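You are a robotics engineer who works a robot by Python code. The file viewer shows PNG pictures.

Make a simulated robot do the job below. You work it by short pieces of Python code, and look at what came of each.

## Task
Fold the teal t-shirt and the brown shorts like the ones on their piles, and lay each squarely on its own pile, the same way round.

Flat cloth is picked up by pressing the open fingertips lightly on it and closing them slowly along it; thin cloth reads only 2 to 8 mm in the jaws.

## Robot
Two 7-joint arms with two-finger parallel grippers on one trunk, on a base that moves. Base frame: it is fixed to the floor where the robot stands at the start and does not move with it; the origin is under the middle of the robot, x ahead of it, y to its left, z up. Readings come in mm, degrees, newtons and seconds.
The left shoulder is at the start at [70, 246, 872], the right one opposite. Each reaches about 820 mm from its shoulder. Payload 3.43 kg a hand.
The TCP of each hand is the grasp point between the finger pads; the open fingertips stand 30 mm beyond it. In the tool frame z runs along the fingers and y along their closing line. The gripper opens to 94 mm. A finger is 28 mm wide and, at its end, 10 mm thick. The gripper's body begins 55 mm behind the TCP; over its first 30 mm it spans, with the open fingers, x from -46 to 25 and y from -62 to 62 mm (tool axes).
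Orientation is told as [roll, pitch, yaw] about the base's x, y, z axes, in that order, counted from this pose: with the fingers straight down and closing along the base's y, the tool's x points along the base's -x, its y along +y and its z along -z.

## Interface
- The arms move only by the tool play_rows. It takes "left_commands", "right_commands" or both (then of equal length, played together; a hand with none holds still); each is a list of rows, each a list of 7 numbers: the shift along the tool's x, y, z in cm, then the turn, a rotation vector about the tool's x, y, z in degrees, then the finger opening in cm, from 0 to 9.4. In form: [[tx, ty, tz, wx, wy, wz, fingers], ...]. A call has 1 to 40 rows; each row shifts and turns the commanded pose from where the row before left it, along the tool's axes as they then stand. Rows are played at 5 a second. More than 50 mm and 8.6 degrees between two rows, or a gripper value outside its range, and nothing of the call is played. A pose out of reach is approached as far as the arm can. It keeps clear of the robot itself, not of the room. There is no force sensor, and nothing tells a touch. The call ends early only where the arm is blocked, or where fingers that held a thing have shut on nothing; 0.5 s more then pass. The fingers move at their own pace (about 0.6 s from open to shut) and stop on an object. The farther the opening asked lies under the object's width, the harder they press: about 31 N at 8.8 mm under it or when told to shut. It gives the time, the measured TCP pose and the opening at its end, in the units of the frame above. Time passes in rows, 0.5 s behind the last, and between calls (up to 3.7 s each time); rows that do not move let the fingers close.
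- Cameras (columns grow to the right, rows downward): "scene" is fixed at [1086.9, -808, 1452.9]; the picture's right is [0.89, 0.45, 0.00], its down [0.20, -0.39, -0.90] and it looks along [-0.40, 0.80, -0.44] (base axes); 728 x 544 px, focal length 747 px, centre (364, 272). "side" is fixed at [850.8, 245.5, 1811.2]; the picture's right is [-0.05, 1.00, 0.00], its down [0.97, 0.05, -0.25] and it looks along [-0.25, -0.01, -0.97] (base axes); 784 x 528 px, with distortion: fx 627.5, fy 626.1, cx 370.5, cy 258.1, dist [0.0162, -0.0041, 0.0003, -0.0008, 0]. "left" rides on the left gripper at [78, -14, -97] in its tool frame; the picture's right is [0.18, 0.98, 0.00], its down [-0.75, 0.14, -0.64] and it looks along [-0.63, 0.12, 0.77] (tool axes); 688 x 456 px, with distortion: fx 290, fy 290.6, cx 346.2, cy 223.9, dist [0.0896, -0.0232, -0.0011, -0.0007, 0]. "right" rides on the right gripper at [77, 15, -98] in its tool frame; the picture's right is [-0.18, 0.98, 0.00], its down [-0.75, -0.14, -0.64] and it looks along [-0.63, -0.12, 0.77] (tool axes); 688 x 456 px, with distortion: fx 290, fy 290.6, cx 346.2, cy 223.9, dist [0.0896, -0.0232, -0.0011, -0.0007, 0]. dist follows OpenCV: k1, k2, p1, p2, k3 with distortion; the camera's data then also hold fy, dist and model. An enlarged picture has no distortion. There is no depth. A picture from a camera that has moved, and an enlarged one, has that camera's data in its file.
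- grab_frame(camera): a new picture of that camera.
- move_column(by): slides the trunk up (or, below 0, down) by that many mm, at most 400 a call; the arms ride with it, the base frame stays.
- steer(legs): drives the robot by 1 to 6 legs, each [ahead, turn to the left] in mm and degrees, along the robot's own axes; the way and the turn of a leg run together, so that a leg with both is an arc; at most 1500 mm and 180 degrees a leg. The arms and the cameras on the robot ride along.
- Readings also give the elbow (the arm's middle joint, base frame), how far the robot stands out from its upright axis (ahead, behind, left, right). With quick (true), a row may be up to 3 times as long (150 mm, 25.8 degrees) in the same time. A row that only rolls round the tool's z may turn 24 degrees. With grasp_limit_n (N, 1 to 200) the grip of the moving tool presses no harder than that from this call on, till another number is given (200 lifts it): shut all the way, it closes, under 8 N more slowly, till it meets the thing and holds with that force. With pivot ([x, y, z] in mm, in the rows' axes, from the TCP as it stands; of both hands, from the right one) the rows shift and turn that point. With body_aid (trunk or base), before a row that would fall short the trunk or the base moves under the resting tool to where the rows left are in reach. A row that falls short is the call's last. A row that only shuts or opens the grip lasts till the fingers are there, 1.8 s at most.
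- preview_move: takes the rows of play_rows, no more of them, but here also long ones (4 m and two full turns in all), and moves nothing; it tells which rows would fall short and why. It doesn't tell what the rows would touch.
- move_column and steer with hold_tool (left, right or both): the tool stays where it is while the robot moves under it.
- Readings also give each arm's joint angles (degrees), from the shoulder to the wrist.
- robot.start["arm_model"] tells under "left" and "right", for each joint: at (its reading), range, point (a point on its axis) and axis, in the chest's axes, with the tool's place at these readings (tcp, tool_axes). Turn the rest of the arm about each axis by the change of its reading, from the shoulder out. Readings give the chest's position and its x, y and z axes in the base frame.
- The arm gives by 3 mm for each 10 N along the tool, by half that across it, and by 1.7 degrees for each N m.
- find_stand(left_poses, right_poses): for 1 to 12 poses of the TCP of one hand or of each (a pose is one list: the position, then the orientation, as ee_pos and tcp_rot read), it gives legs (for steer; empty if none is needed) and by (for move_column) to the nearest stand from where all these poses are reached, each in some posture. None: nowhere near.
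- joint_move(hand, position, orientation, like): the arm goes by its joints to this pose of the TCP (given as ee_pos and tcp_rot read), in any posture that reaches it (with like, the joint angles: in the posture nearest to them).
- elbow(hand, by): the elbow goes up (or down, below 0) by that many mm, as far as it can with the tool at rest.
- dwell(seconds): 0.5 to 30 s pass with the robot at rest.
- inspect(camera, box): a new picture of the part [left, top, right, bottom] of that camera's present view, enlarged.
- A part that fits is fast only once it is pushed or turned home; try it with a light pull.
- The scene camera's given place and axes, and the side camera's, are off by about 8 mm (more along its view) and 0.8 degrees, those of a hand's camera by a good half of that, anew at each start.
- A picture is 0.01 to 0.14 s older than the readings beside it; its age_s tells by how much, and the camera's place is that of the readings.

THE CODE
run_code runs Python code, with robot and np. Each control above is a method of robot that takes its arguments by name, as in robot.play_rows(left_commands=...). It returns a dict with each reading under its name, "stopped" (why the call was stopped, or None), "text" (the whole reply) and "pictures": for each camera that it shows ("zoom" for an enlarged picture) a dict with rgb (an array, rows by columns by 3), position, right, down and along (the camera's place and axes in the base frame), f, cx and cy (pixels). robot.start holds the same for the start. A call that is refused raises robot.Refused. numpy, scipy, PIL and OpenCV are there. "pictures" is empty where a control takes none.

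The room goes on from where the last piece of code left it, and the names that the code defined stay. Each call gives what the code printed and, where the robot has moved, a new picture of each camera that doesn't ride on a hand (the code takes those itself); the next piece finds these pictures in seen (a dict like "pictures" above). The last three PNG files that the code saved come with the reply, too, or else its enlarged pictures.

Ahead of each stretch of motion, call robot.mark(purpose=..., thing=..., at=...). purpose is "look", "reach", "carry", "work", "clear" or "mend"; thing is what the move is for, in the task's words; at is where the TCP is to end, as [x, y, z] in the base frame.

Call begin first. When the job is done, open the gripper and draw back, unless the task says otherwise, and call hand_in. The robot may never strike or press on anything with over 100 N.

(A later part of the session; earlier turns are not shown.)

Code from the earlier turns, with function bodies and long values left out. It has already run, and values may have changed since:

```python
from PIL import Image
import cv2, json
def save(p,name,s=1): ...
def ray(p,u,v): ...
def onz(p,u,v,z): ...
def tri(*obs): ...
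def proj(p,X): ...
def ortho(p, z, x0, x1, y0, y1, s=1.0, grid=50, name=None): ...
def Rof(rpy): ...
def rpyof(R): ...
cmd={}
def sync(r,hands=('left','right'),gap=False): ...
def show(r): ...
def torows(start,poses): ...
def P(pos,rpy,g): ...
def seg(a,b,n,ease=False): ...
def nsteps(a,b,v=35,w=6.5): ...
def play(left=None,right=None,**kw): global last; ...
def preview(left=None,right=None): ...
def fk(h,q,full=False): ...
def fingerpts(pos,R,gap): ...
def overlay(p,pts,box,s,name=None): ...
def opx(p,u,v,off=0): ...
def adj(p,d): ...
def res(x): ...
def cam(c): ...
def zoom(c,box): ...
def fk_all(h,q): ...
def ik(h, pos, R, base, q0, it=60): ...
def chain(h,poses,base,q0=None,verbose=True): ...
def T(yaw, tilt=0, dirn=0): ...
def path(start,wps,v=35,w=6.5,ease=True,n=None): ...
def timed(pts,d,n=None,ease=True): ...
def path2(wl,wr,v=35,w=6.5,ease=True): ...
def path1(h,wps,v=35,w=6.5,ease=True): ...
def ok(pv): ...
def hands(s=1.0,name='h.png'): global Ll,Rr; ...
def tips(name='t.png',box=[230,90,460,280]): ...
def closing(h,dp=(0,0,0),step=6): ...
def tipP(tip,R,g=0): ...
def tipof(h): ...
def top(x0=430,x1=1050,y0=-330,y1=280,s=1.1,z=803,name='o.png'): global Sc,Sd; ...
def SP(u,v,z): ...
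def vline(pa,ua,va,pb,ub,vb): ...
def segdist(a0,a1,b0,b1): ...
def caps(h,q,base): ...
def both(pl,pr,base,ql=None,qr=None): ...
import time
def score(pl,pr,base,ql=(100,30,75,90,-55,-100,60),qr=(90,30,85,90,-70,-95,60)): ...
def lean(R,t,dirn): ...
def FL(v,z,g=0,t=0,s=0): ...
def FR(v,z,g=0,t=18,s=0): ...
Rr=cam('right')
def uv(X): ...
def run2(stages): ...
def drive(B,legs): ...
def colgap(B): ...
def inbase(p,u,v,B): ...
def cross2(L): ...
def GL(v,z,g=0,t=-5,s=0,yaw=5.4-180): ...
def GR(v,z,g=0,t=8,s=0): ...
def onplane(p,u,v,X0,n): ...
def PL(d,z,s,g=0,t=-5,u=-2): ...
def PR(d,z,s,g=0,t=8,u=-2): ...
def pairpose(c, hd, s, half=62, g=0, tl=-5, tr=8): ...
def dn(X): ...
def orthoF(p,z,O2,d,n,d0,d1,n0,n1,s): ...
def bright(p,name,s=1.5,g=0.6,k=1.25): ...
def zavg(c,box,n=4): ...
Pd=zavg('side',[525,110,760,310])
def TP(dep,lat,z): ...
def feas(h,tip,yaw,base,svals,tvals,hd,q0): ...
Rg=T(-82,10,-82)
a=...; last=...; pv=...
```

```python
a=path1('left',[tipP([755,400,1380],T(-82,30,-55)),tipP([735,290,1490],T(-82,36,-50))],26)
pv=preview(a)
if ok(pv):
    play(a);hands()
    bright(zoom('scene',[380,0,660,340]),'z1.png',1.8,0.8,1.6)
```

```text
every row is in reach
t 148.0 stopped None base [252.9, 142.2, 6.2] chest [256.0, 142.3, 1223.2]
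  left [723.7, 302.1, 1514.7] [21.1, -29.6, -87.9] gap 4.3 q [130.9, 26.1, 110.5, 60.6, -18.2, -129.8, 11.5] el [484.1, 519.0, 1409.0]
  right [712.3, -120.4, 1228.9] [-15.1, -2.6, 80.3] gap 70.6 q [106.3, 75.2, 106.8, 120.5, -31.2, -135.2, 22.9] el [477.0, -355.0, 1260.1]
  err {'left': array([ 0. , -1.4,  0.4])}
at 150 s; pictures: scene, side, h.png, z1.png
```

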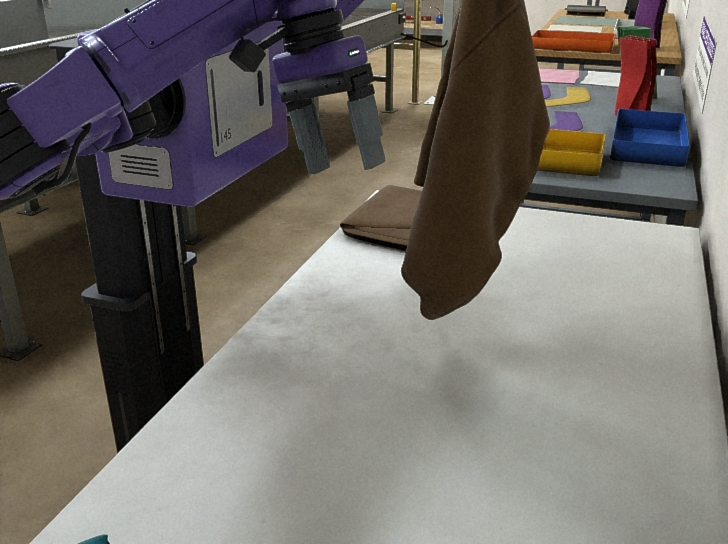

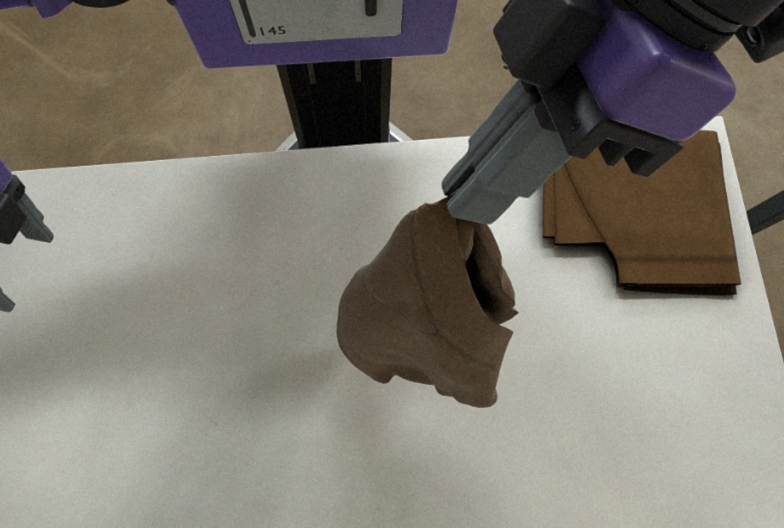

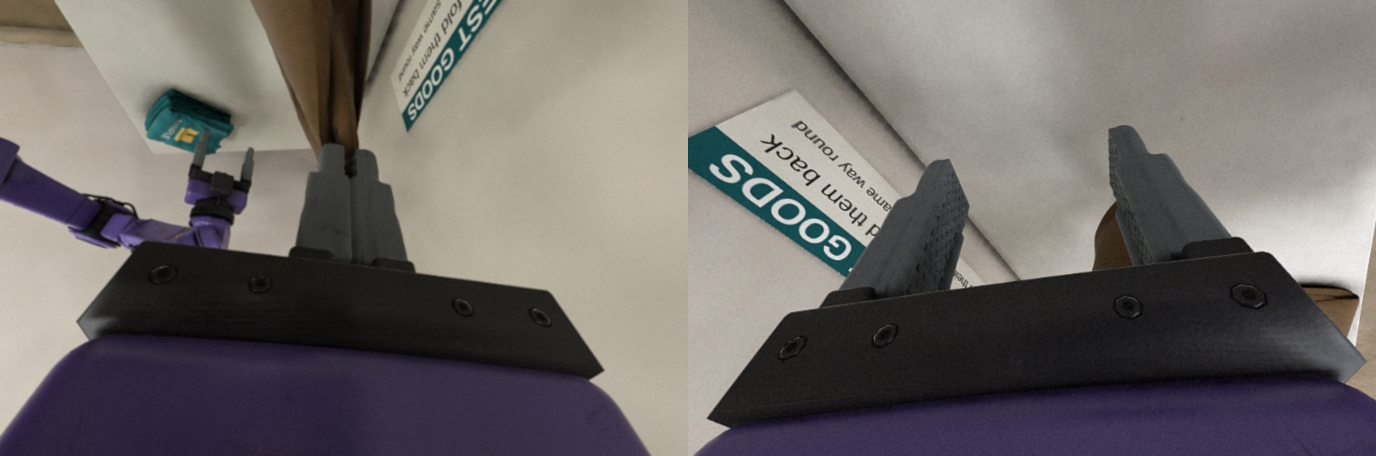

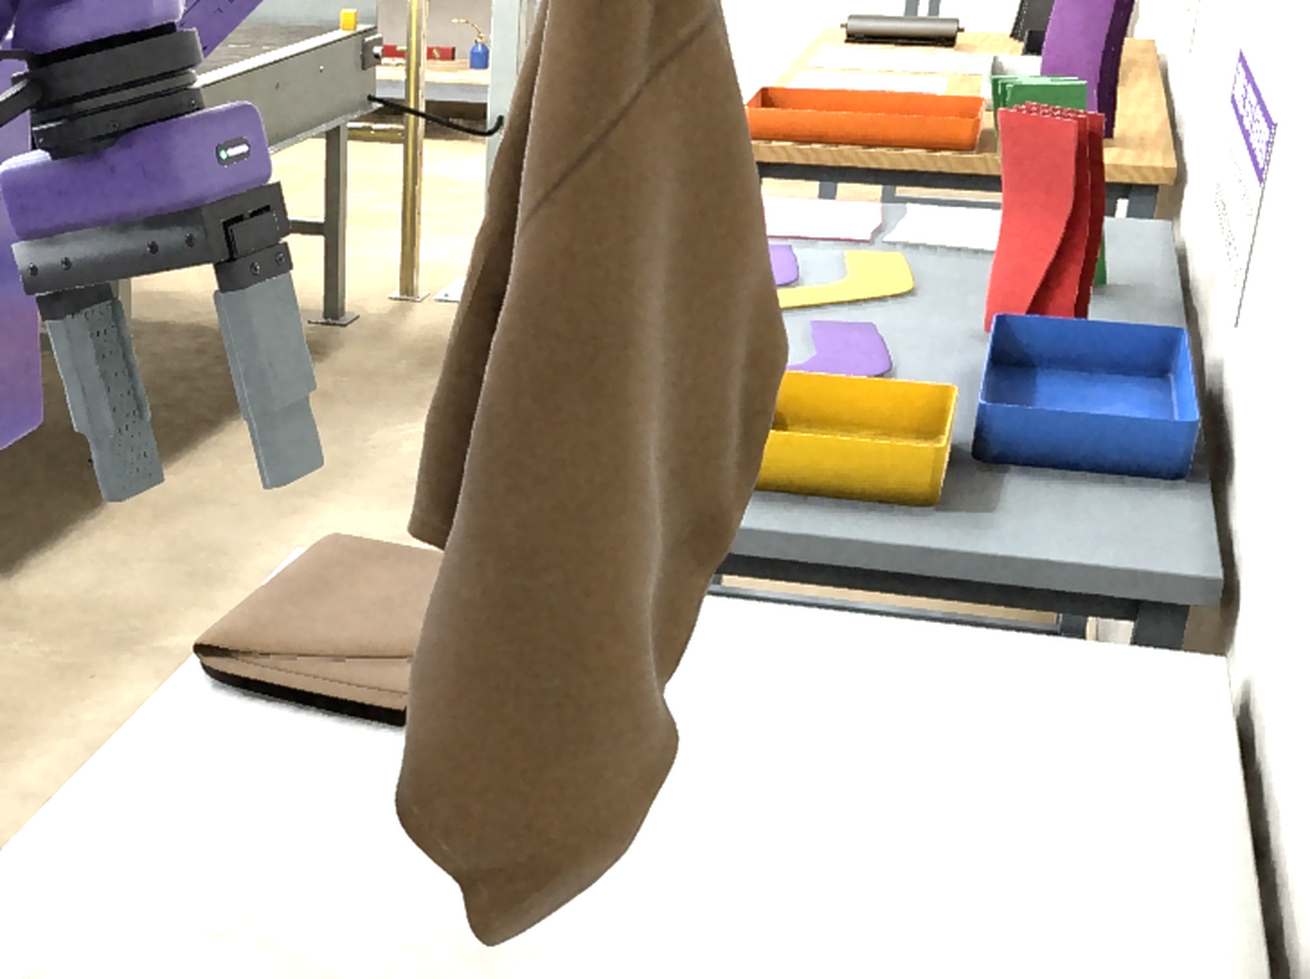

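```python
Hd=zavg('side',[320,180,560,420]);bright(Hd,'z1.png',2.0,0.8,1.7)
Hl=zavg('left',[240,0,420,170]);bright(Hl,'z2.png',1.8,0.8,1.8)
Hs=zavg('scene',[440,0,620,200]);bright(Hs,'z3.png',1.6,0.8,1.8)
```

```text
at 154 s; pictures: z1.png, z2.png, z3.png
```

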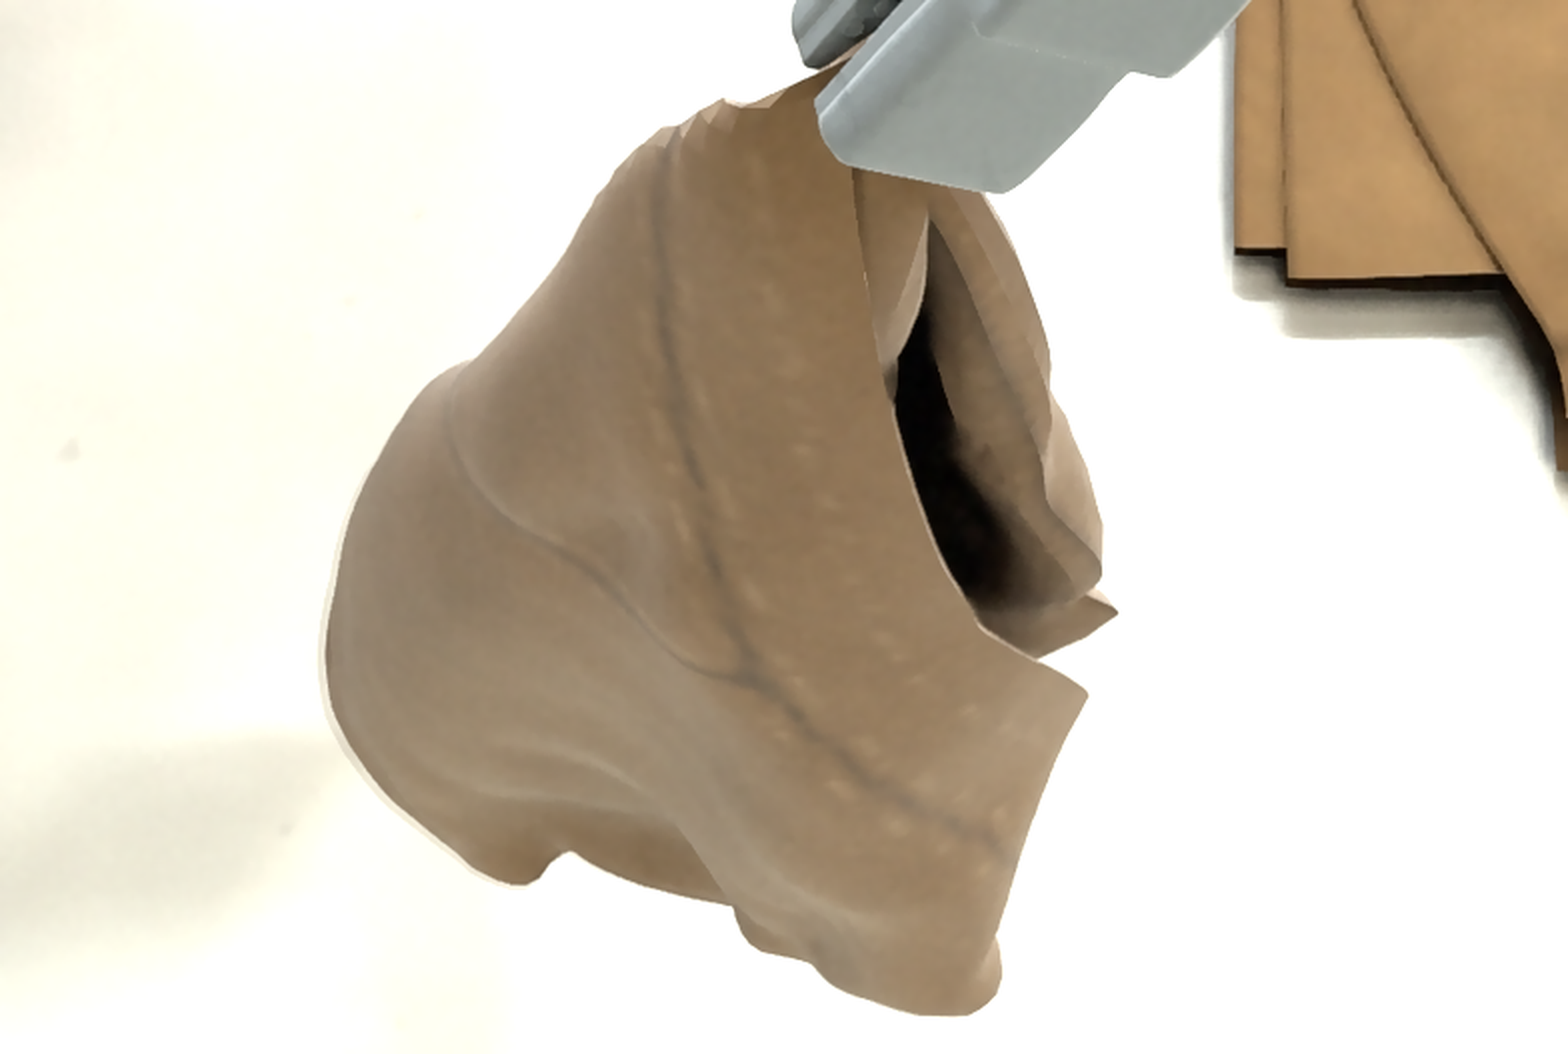

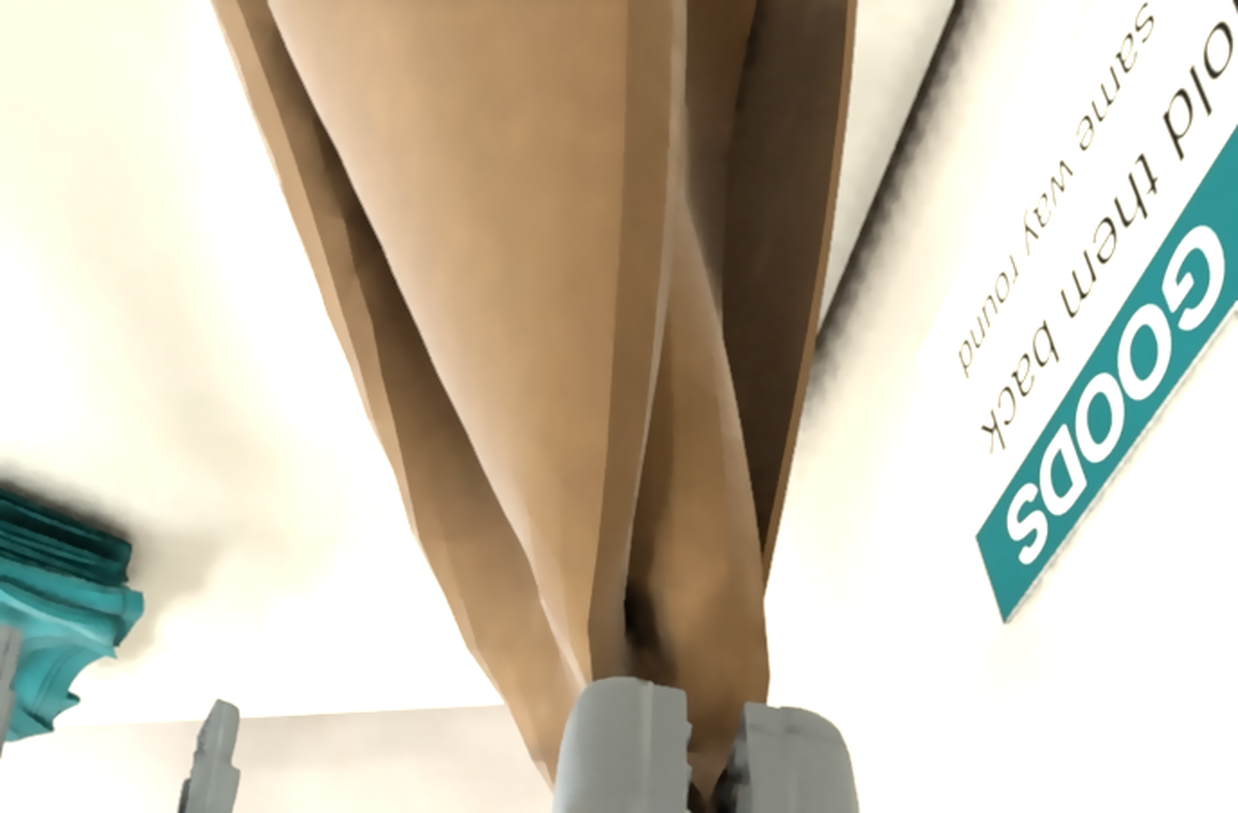

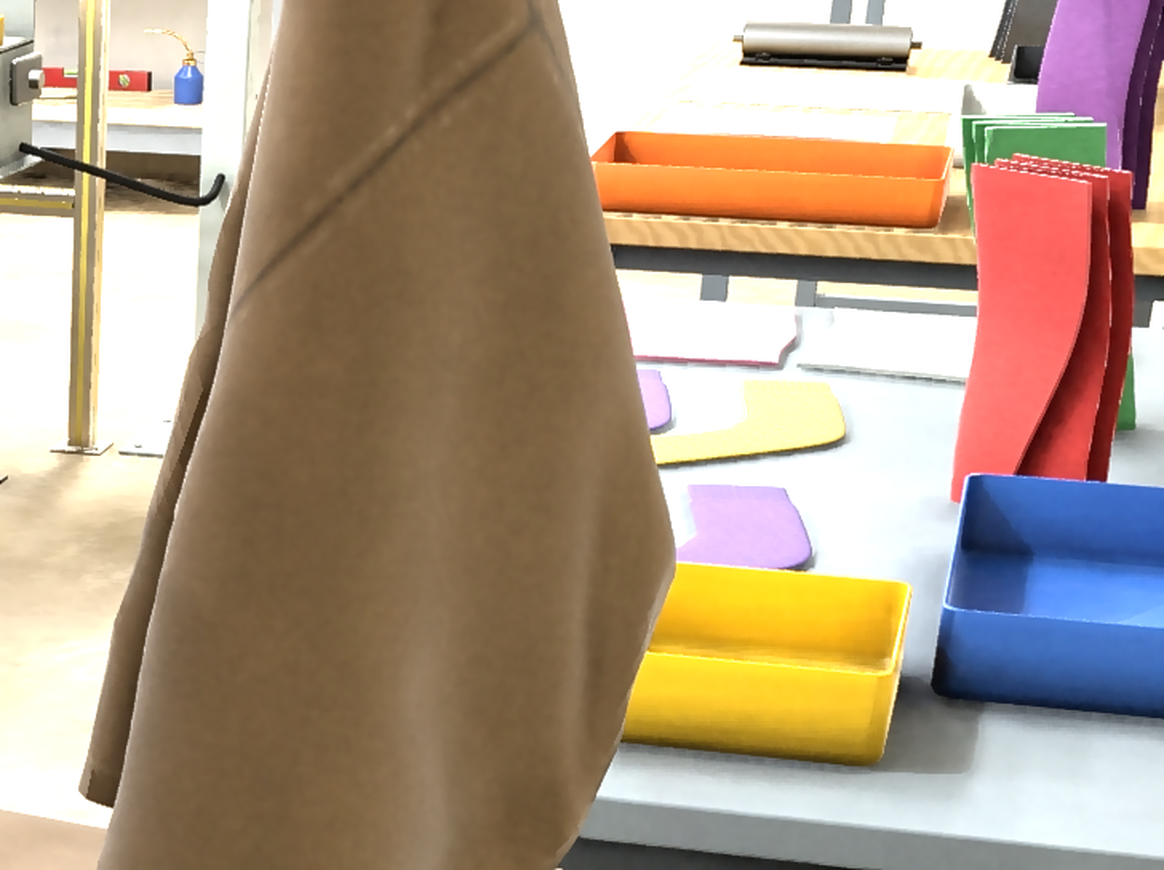

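```python
print('seam junction',tri((Hd,750/2,680/2),(Hs,535/1.6,15/1.6)),'hip',tri((Hd,985/2,1005/2),(Hs,675/1.6,570/1.6)))
for z in (1100,1130,1160,1190): X=onz(Hd,1088/2,695/2,z);print(X,np.linalg.norm(X-tipof('left')))
t0=time.time()
for cz in (1150,1230,1310):
  for bx,hdg in ((300,-40),(320,-25),(330,-10)):
    B=(bx,0,hdg,cz);row=[]
    for z,lats in ((1310,(-500,-400,-300,-200)),(1060,(-250,-150,-50,50)),(830,(0,100,200,300))):
        g=[]
        for lat in lats:
            l=feas('left',TP(345+190,lat,z),7.3,B,(-30,0,30,55),(0,25,45),7.3,(110,30,80,90,-50,-110,100))
            r_=feas('right',TP(345-190,lat,z),7.3,B,(-55,-30,0,30),(0,25,45),7.3,(110,30,80,90,-50,-110,80)) if l else None
            if l and r_ and min(l[0],r_[0])>4: g.append(lat)
        row.append(g)
    print(B,row)
print(time.time()-t0)
```

```text
seam junction (array([ 786.4,  285.2, 1333.4]), [0.4, 0.4]) hip (array([ 834.5,  359.8, 1135.5]), [0.7, 0.7])
[ 753.4  392.3 1100. ] 403.6113577655551
[ 757.7  386.1 1130. ] 373.29567257172073
[ 762.   379.9 1160. ] 343.0897380630852
[ 766.3  373.7 1190. ] 313.0253276136359
(300, 0, -40, 1150) [[-500, -400, -300, -200], [-250, -150, -50], [0, 100]]
(320, 0, -25, 1150) [[-400, -300, -200], [-250, -150, -50], [0, 100, 200]]
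(330, 0, -10, 1150) [[-300, -200], [-250, -150, -50, 50], [0, 100, 200]]
(300, 0, -40, 1230) [[-500, -400, -300, -200], [-250, -150, -50], [0, 100, 200]]
(320, 0, -25, 1230) [[-400, -300, -200], [-250, -150, -50], [0, 100, 200]]
(330, 0, -10, 1230) [[-300, -200], [-250, -150, -50, 50], [0, 100, 200, 300]]
(300, 0, -40, 1310) [[-500, -400, -300, -200], [-250, -150, -50, 50], [0, 100, 200]]
(320, 0, -25, 1310) [[-400, -300, -200], [-250, -150, -50, 50], [0, 100, 200]]
(330, 0, -10, 1310) [[-400, -300, -200], [-250, -150, -50, 50], [0, 100, 200]]
5.628086090087891
at 154 s; pictures: none, as the robot has not moved
```

```python
robot.mark(purpose='work',thing='brown shorts',at=[830,110,1500])
r=robot.steer(legs=[[60,-31]]);last=r;sync(r);show(r)
def rpyT(R): return rpyof(R).round()
Rl0=cmd['left'][1]
wl=[tipP([815,45,1485],T(-68,36,-55)),tipP([830,80,1480],T(-28,36,-35)),tipP([840,100,1475],T(7,36,-15))]
wr=[tipP([560,-280,1190],T(55,25,-5),70),tipP([560,-220,1180],T(60,38,15),70),tipP([570,-150,1170],T(65,50,35),70)]
a,b=path2(wl,wr,30,6)
pv=preview(a,b);print(len(a))
if ok(pv):
    play(a,b);hands()
```

```text
t 156.3 stopped None base [314.1, 134.7, -25.2] chest [316.7, 133.0, 1223.2]
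  left [798.6, 24.9, 1515.0] [21.1, -29.7, -119.4] gap 4.3 q [131.1, 26.1, 110.3, 60.6, -18.0, -129.7, 11.5] el [707.0, 334.0, 1410.0]
  right [567.7, -329.1, 1229.3] [-15.1, -2.5, 48.8] gap 70.6 q [106.4, 75.3, 106.7, 120.6, -31.1, -135.3, 22.9] el [244.0, -407.0, 1260.0]
right hand would fall short: row 15, 16, 17, 18, 19, 21, 23 (row 15: joint 4 at its end (1 is at the shoulder); short by 6.0 mm and 1.0 degrees; the last pose is in reach with the trunk moved by -100.0 mm; with body_aid the robot looks for a place from which the rows are in reach)
23
at 157 s; pictures: scene, side
```

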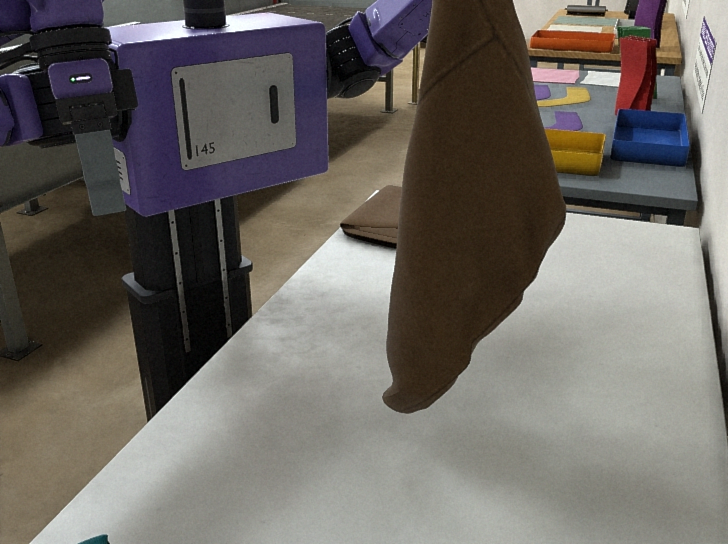

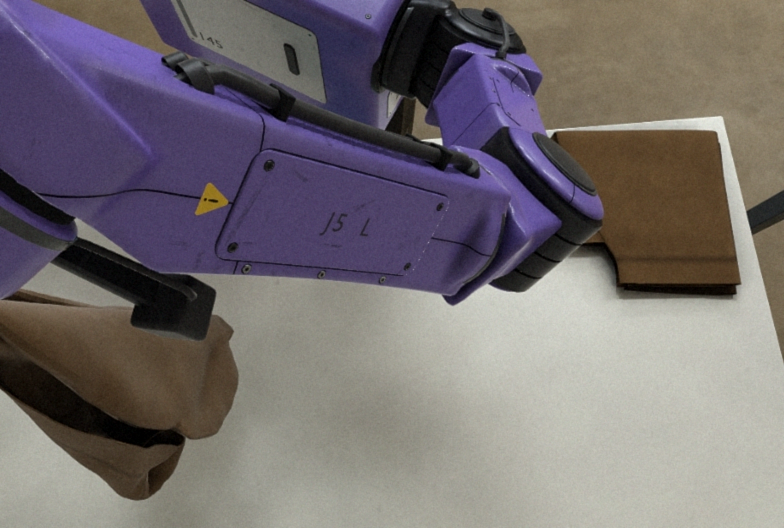

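```python
wr=[tipP([590,-280,1175],T(55,25,10),70),tipP([615,-220,1145],T(62,42,45),70),tipP([640,-130,1110],T(68,60,68),70)]
a,b=path2(wl,wr,30,6)
pv=preview(a,b);print(len(a))
if ok(pv):
    play(a,b);hands();bright(Rr,'r.png',1.7,0.8,1.6)
```

```text
every row is in reach
23
t 166.6 stopped None base [314.1, 134.7, -25.2] chest [316.3, 132.6, 1222.7]
  left [822.7, 104.6, 1499.7] [-15.2, -33.0, 11.4] gap 4.0 q [159.8, 31.3, 69.3, 77.3, -23.5, -122.7, 114.0] el [629.0, 398.0, 1465.0]
  right [630.2, -154.5, 1124.6] [-0.1, -59.9, 68.1] gap 70.6 q [78.3, 75.5, 102.0, 123.9, -25.6, -62.9, -44.5] el [249.0, -410.0, 1208.0]
  err {'left': array([-0.3,  0. ,  0.4]), 'right': array([-0.1, -0.4, -0.4])}
at 168 s; pictures: scene, side, h.png, r.png
```

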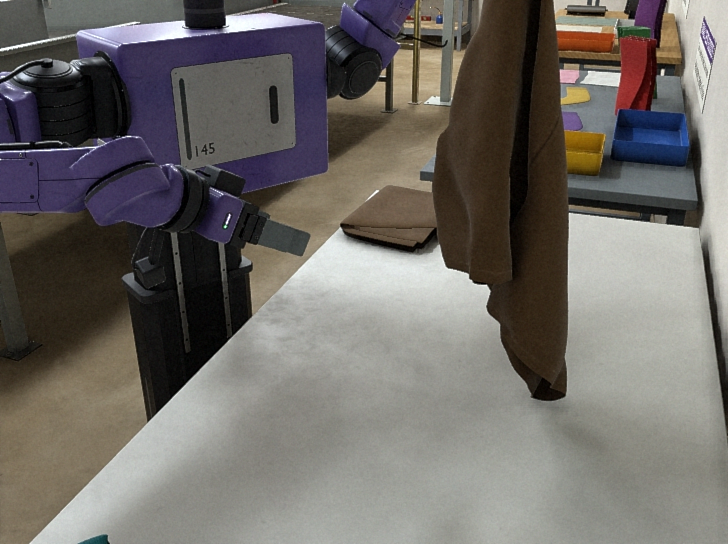

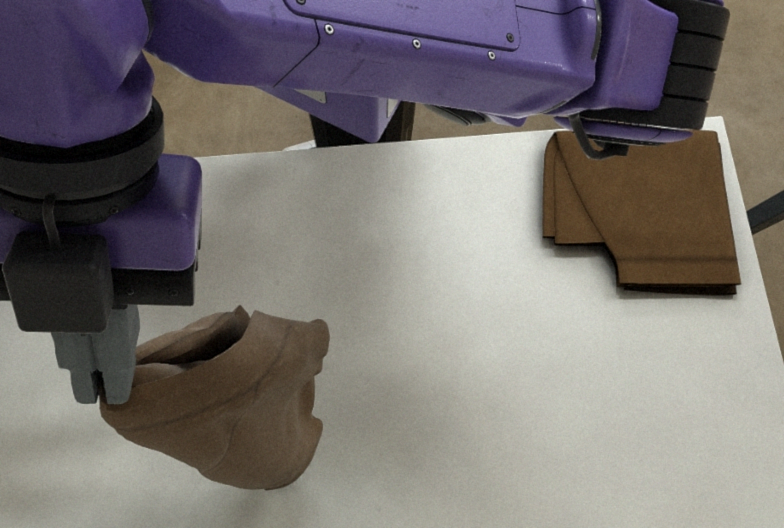

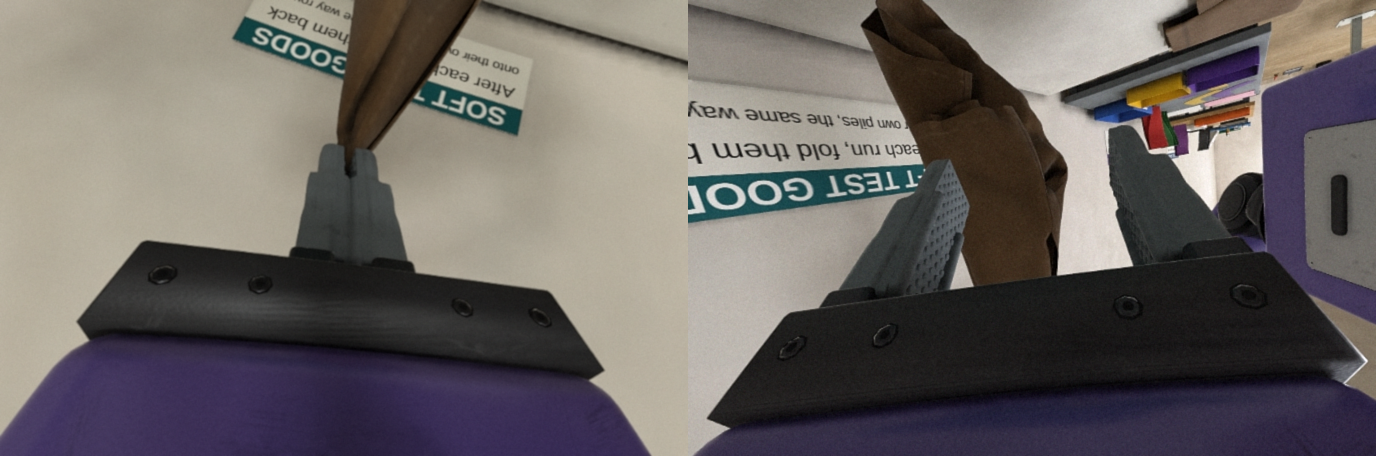

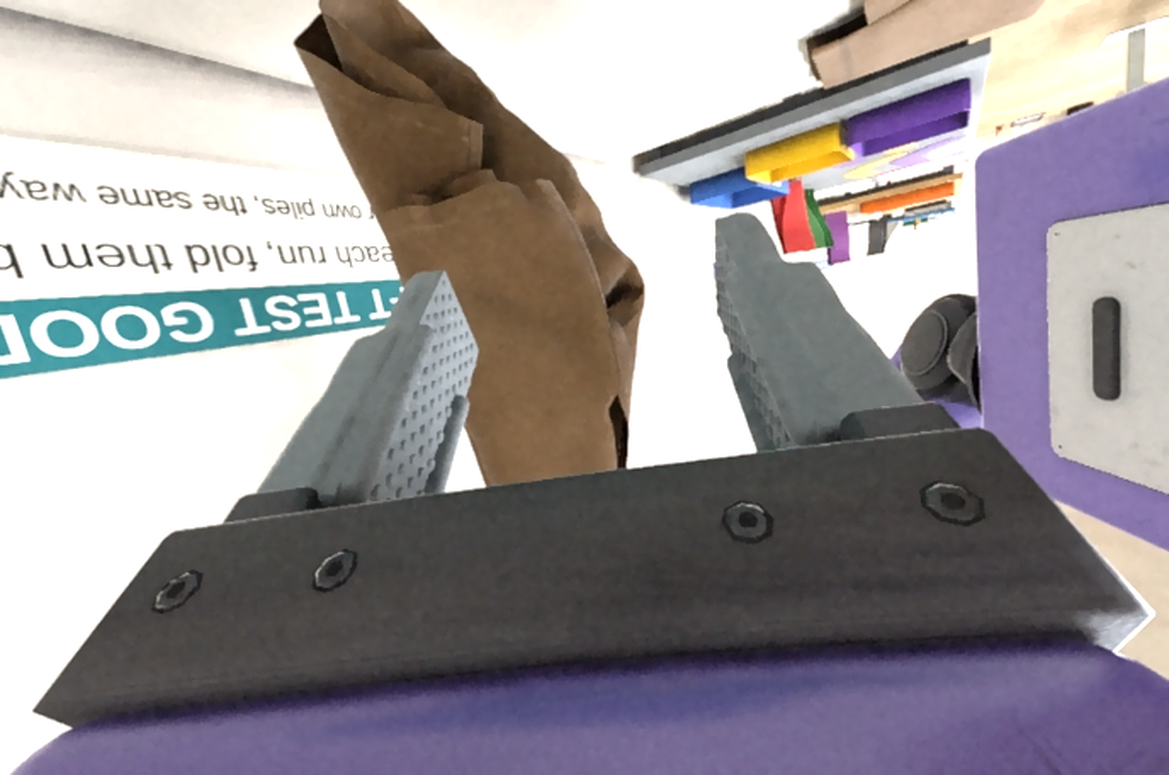

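```python
Hd=zavg('side',[150,285,345,420]);bright(Hd,'z1.png',1.7,0.8,1.8)
Hr=zavg('right',[290,110,420,290]);bright(Hr,'z2.png',2.2,0.8,2.0)
Hs=zavg('scene',[420,0,580,300]);bright(Hs,'z3.png',1.9,0.8,2.0)
```

```text
at 170 s; pictures: z1.png, z2.png, z3.png
```

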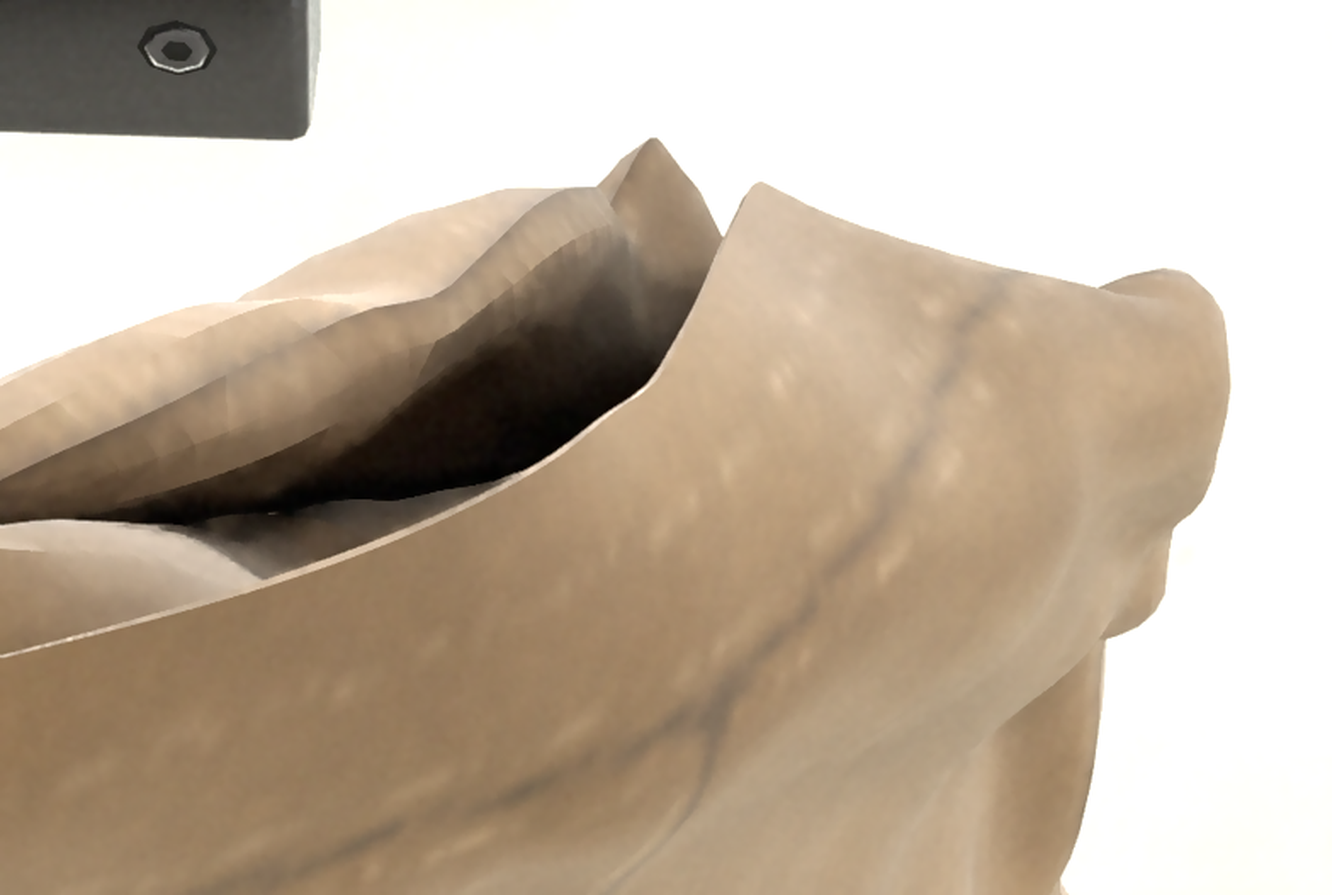

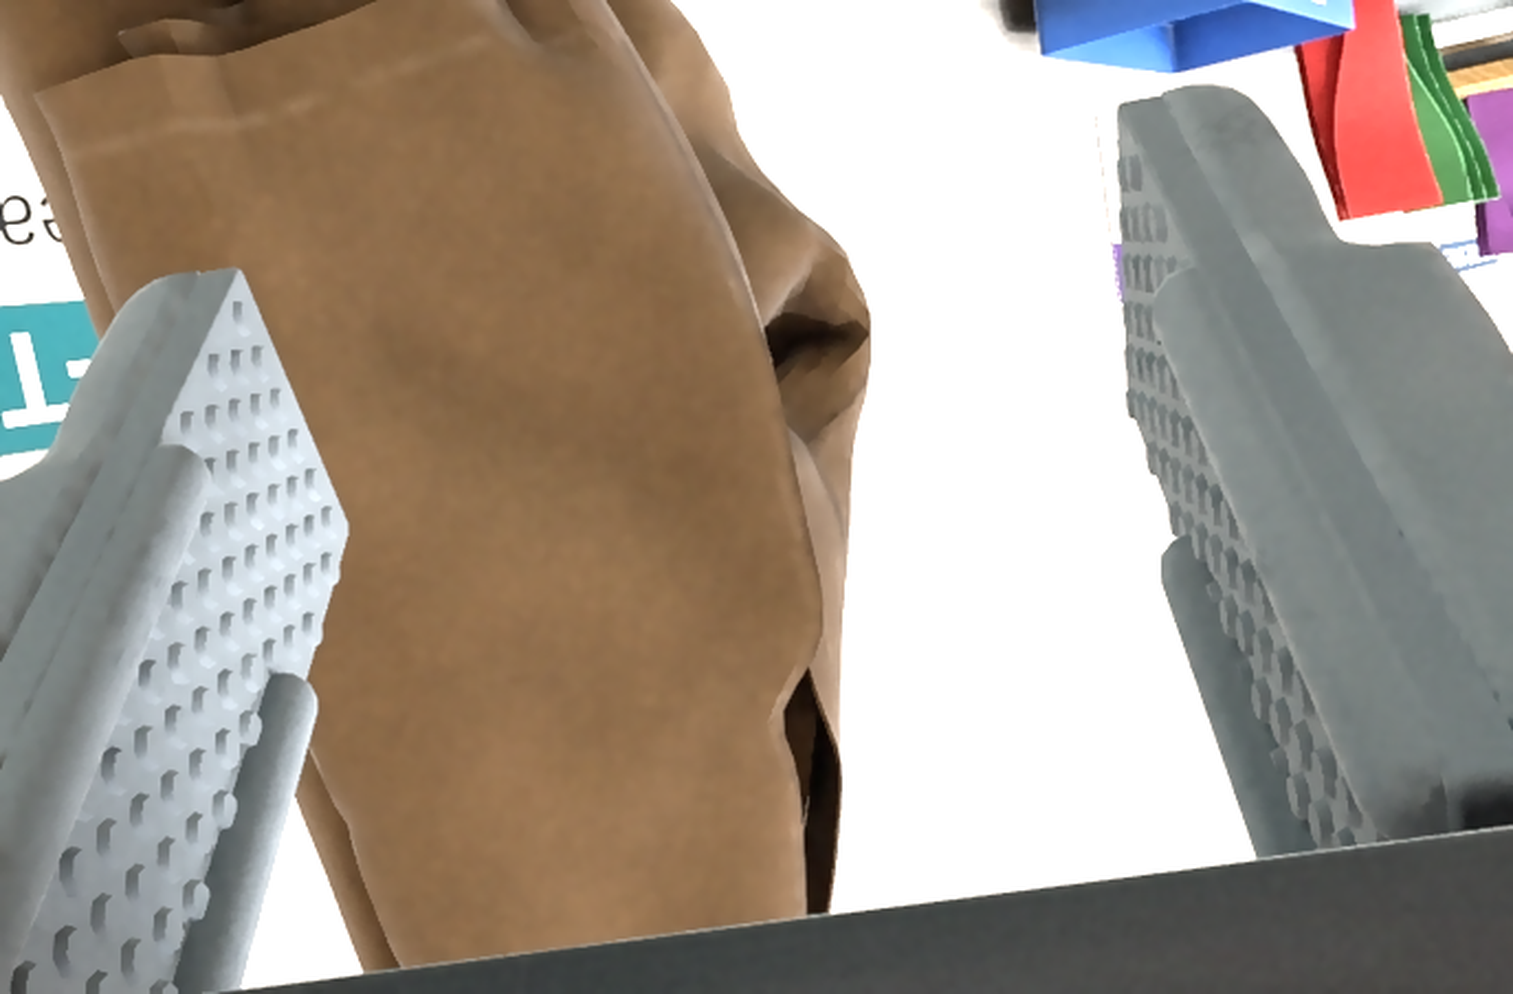

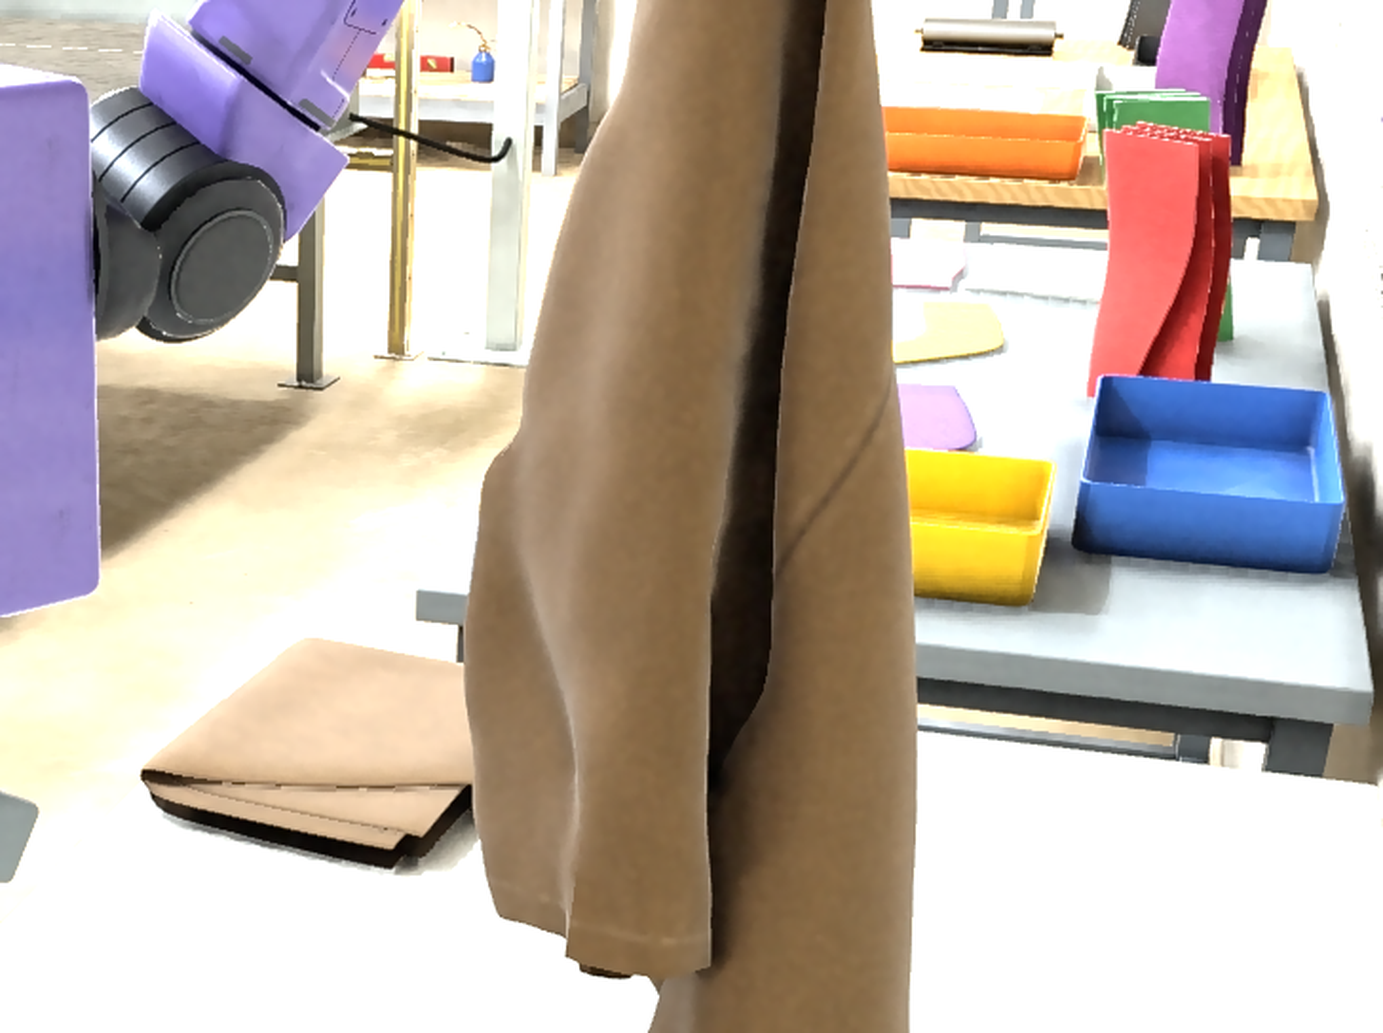

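```python
def T2(a,b): return tri((Hd,a[0]/1.7,a[1]/1.7),(Hr,b[0]/2.2,b[1]/2.2))
print('W2 side/scene',tri((Hd,760/1.7,183/1.7),(Hs,487/1.9,478/1.9)))
print('kink',T2((652,383),(838,765)),'hip',T2((1190,275),(868,325)))
# epipolar marks: depth samples along side-camera rays drawn into the right and scene pictures
imr=np.array(Image.open('z2.png'));ims=np.array(Image.open('z3.png'))
for (u,v),col in (((760,183),(255,0,0)),((600,192),(0,0,255)),((437,295),(0,160,0)),((652,383),(255,0,255)),((1100,288),(0,200,200))):
    for z in range(1040,1300,20):
        X=onz(Hd,u/1.7,v/1.7,z)
        for im,p_,s in ((imr,Hr,2.2),(ims,Hs,1.9)):
            q=proj(p_,X)[0]*s;cv2.circle(im,(int(q[0]),int(q[1])),4,col,-1);cv2.putText(im,str(z),(int(q[0])+5,int(q[1])),0,0.45,col,1)
Image.fromarray(imr[200:994,550:1150]).resize((900,1191)).save('z1.png');Image.fromarray(ims[100:800,350:800]).resize((675,1050)).save('z2.png')
```

```text
W2 side/scene (array([ 743.4,  120.7, 1171.1]), [5.2, 5.2])
kink (array([ 772. ,  126.4, 1223.8]), [15.8, 15.8]) hip (array([ 750.6,  185.1, 1107.7]), [0.3, 0.3])
at 170 s; pictures: z1.png, z2.png
```

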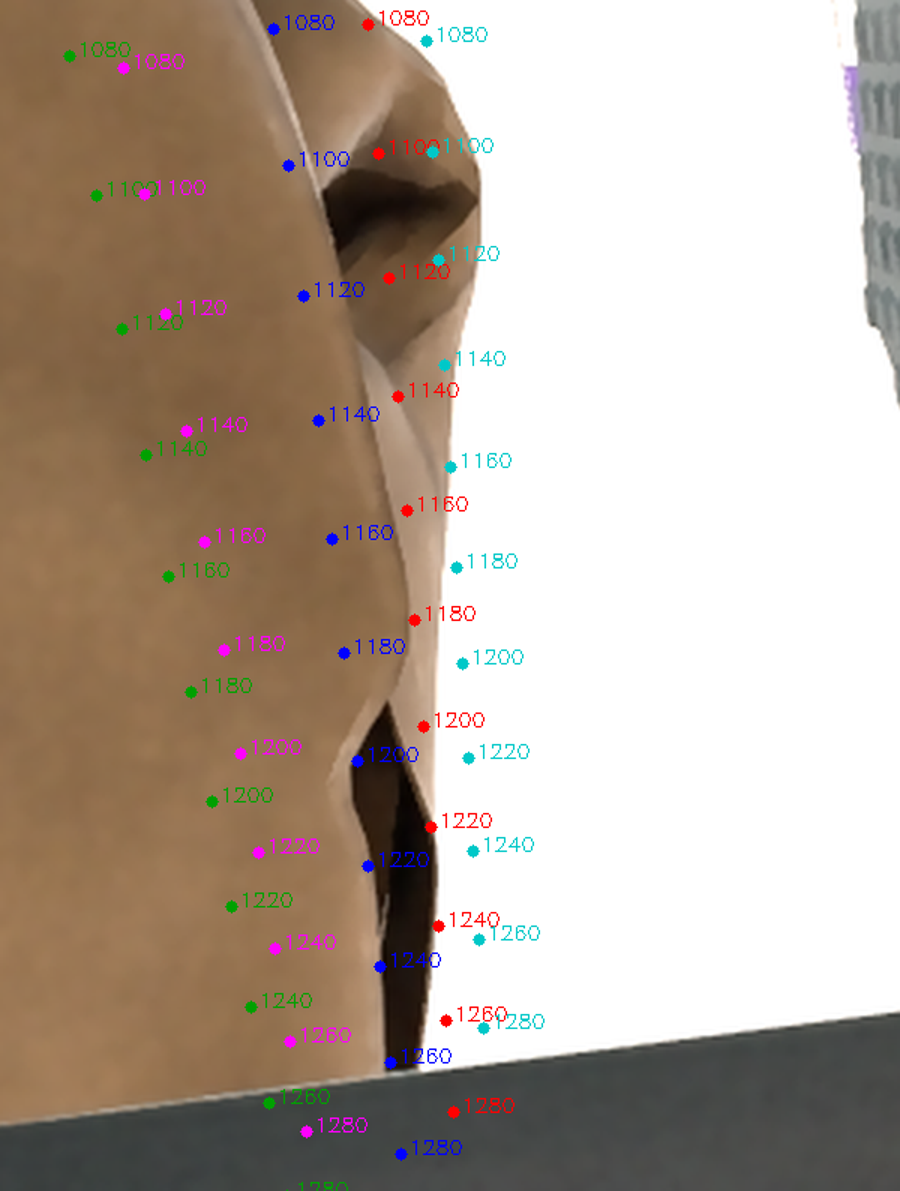

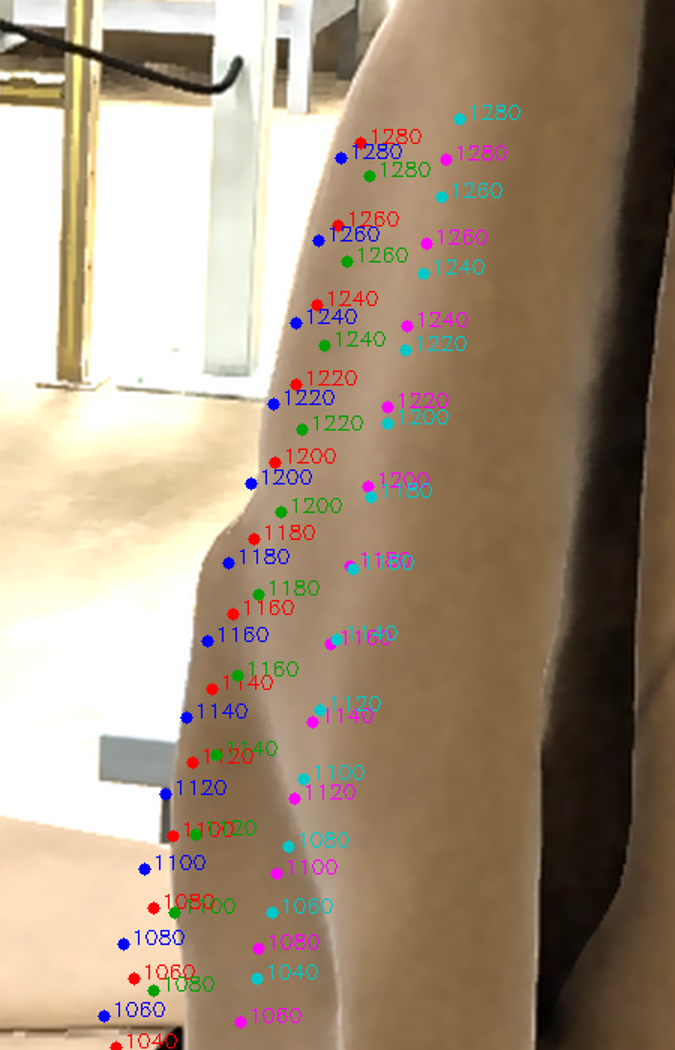

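```python
Hr2=zavg('right',[345,185,395,280],8);bright(Hr2,'z1.png',2.2,0.6,1.9)
X=onz(Hd,715/1.7,712/1.7,1318);print('junction',X)
for z in (1160,1180,1200,1220): W=onz(Hd,760/1.7,183/1.7,z);print(W,np.linalg.norm(W-X))
Ps=zavg('scene',[420,190,510,255]);bright(Ps,'z2.png',1.5,0.6,1.9)
print('pile waist',tri((Ps,0,0),(Pd,0,0)) and None)
```

```text
junction [ 835.3  150.9 1318. ]
[ 746.6  120.3 1160. ] 183.77734011977842
[ 749.9  124.1 1180. ] 164.4850083000989
[ 753.2  128.  1200. ] 145.5606246689765
[ 756.5  131.8 1220. ] 127.16856229869784
pile waist None
at 170 s; pictures: z1.png, z2.png
```

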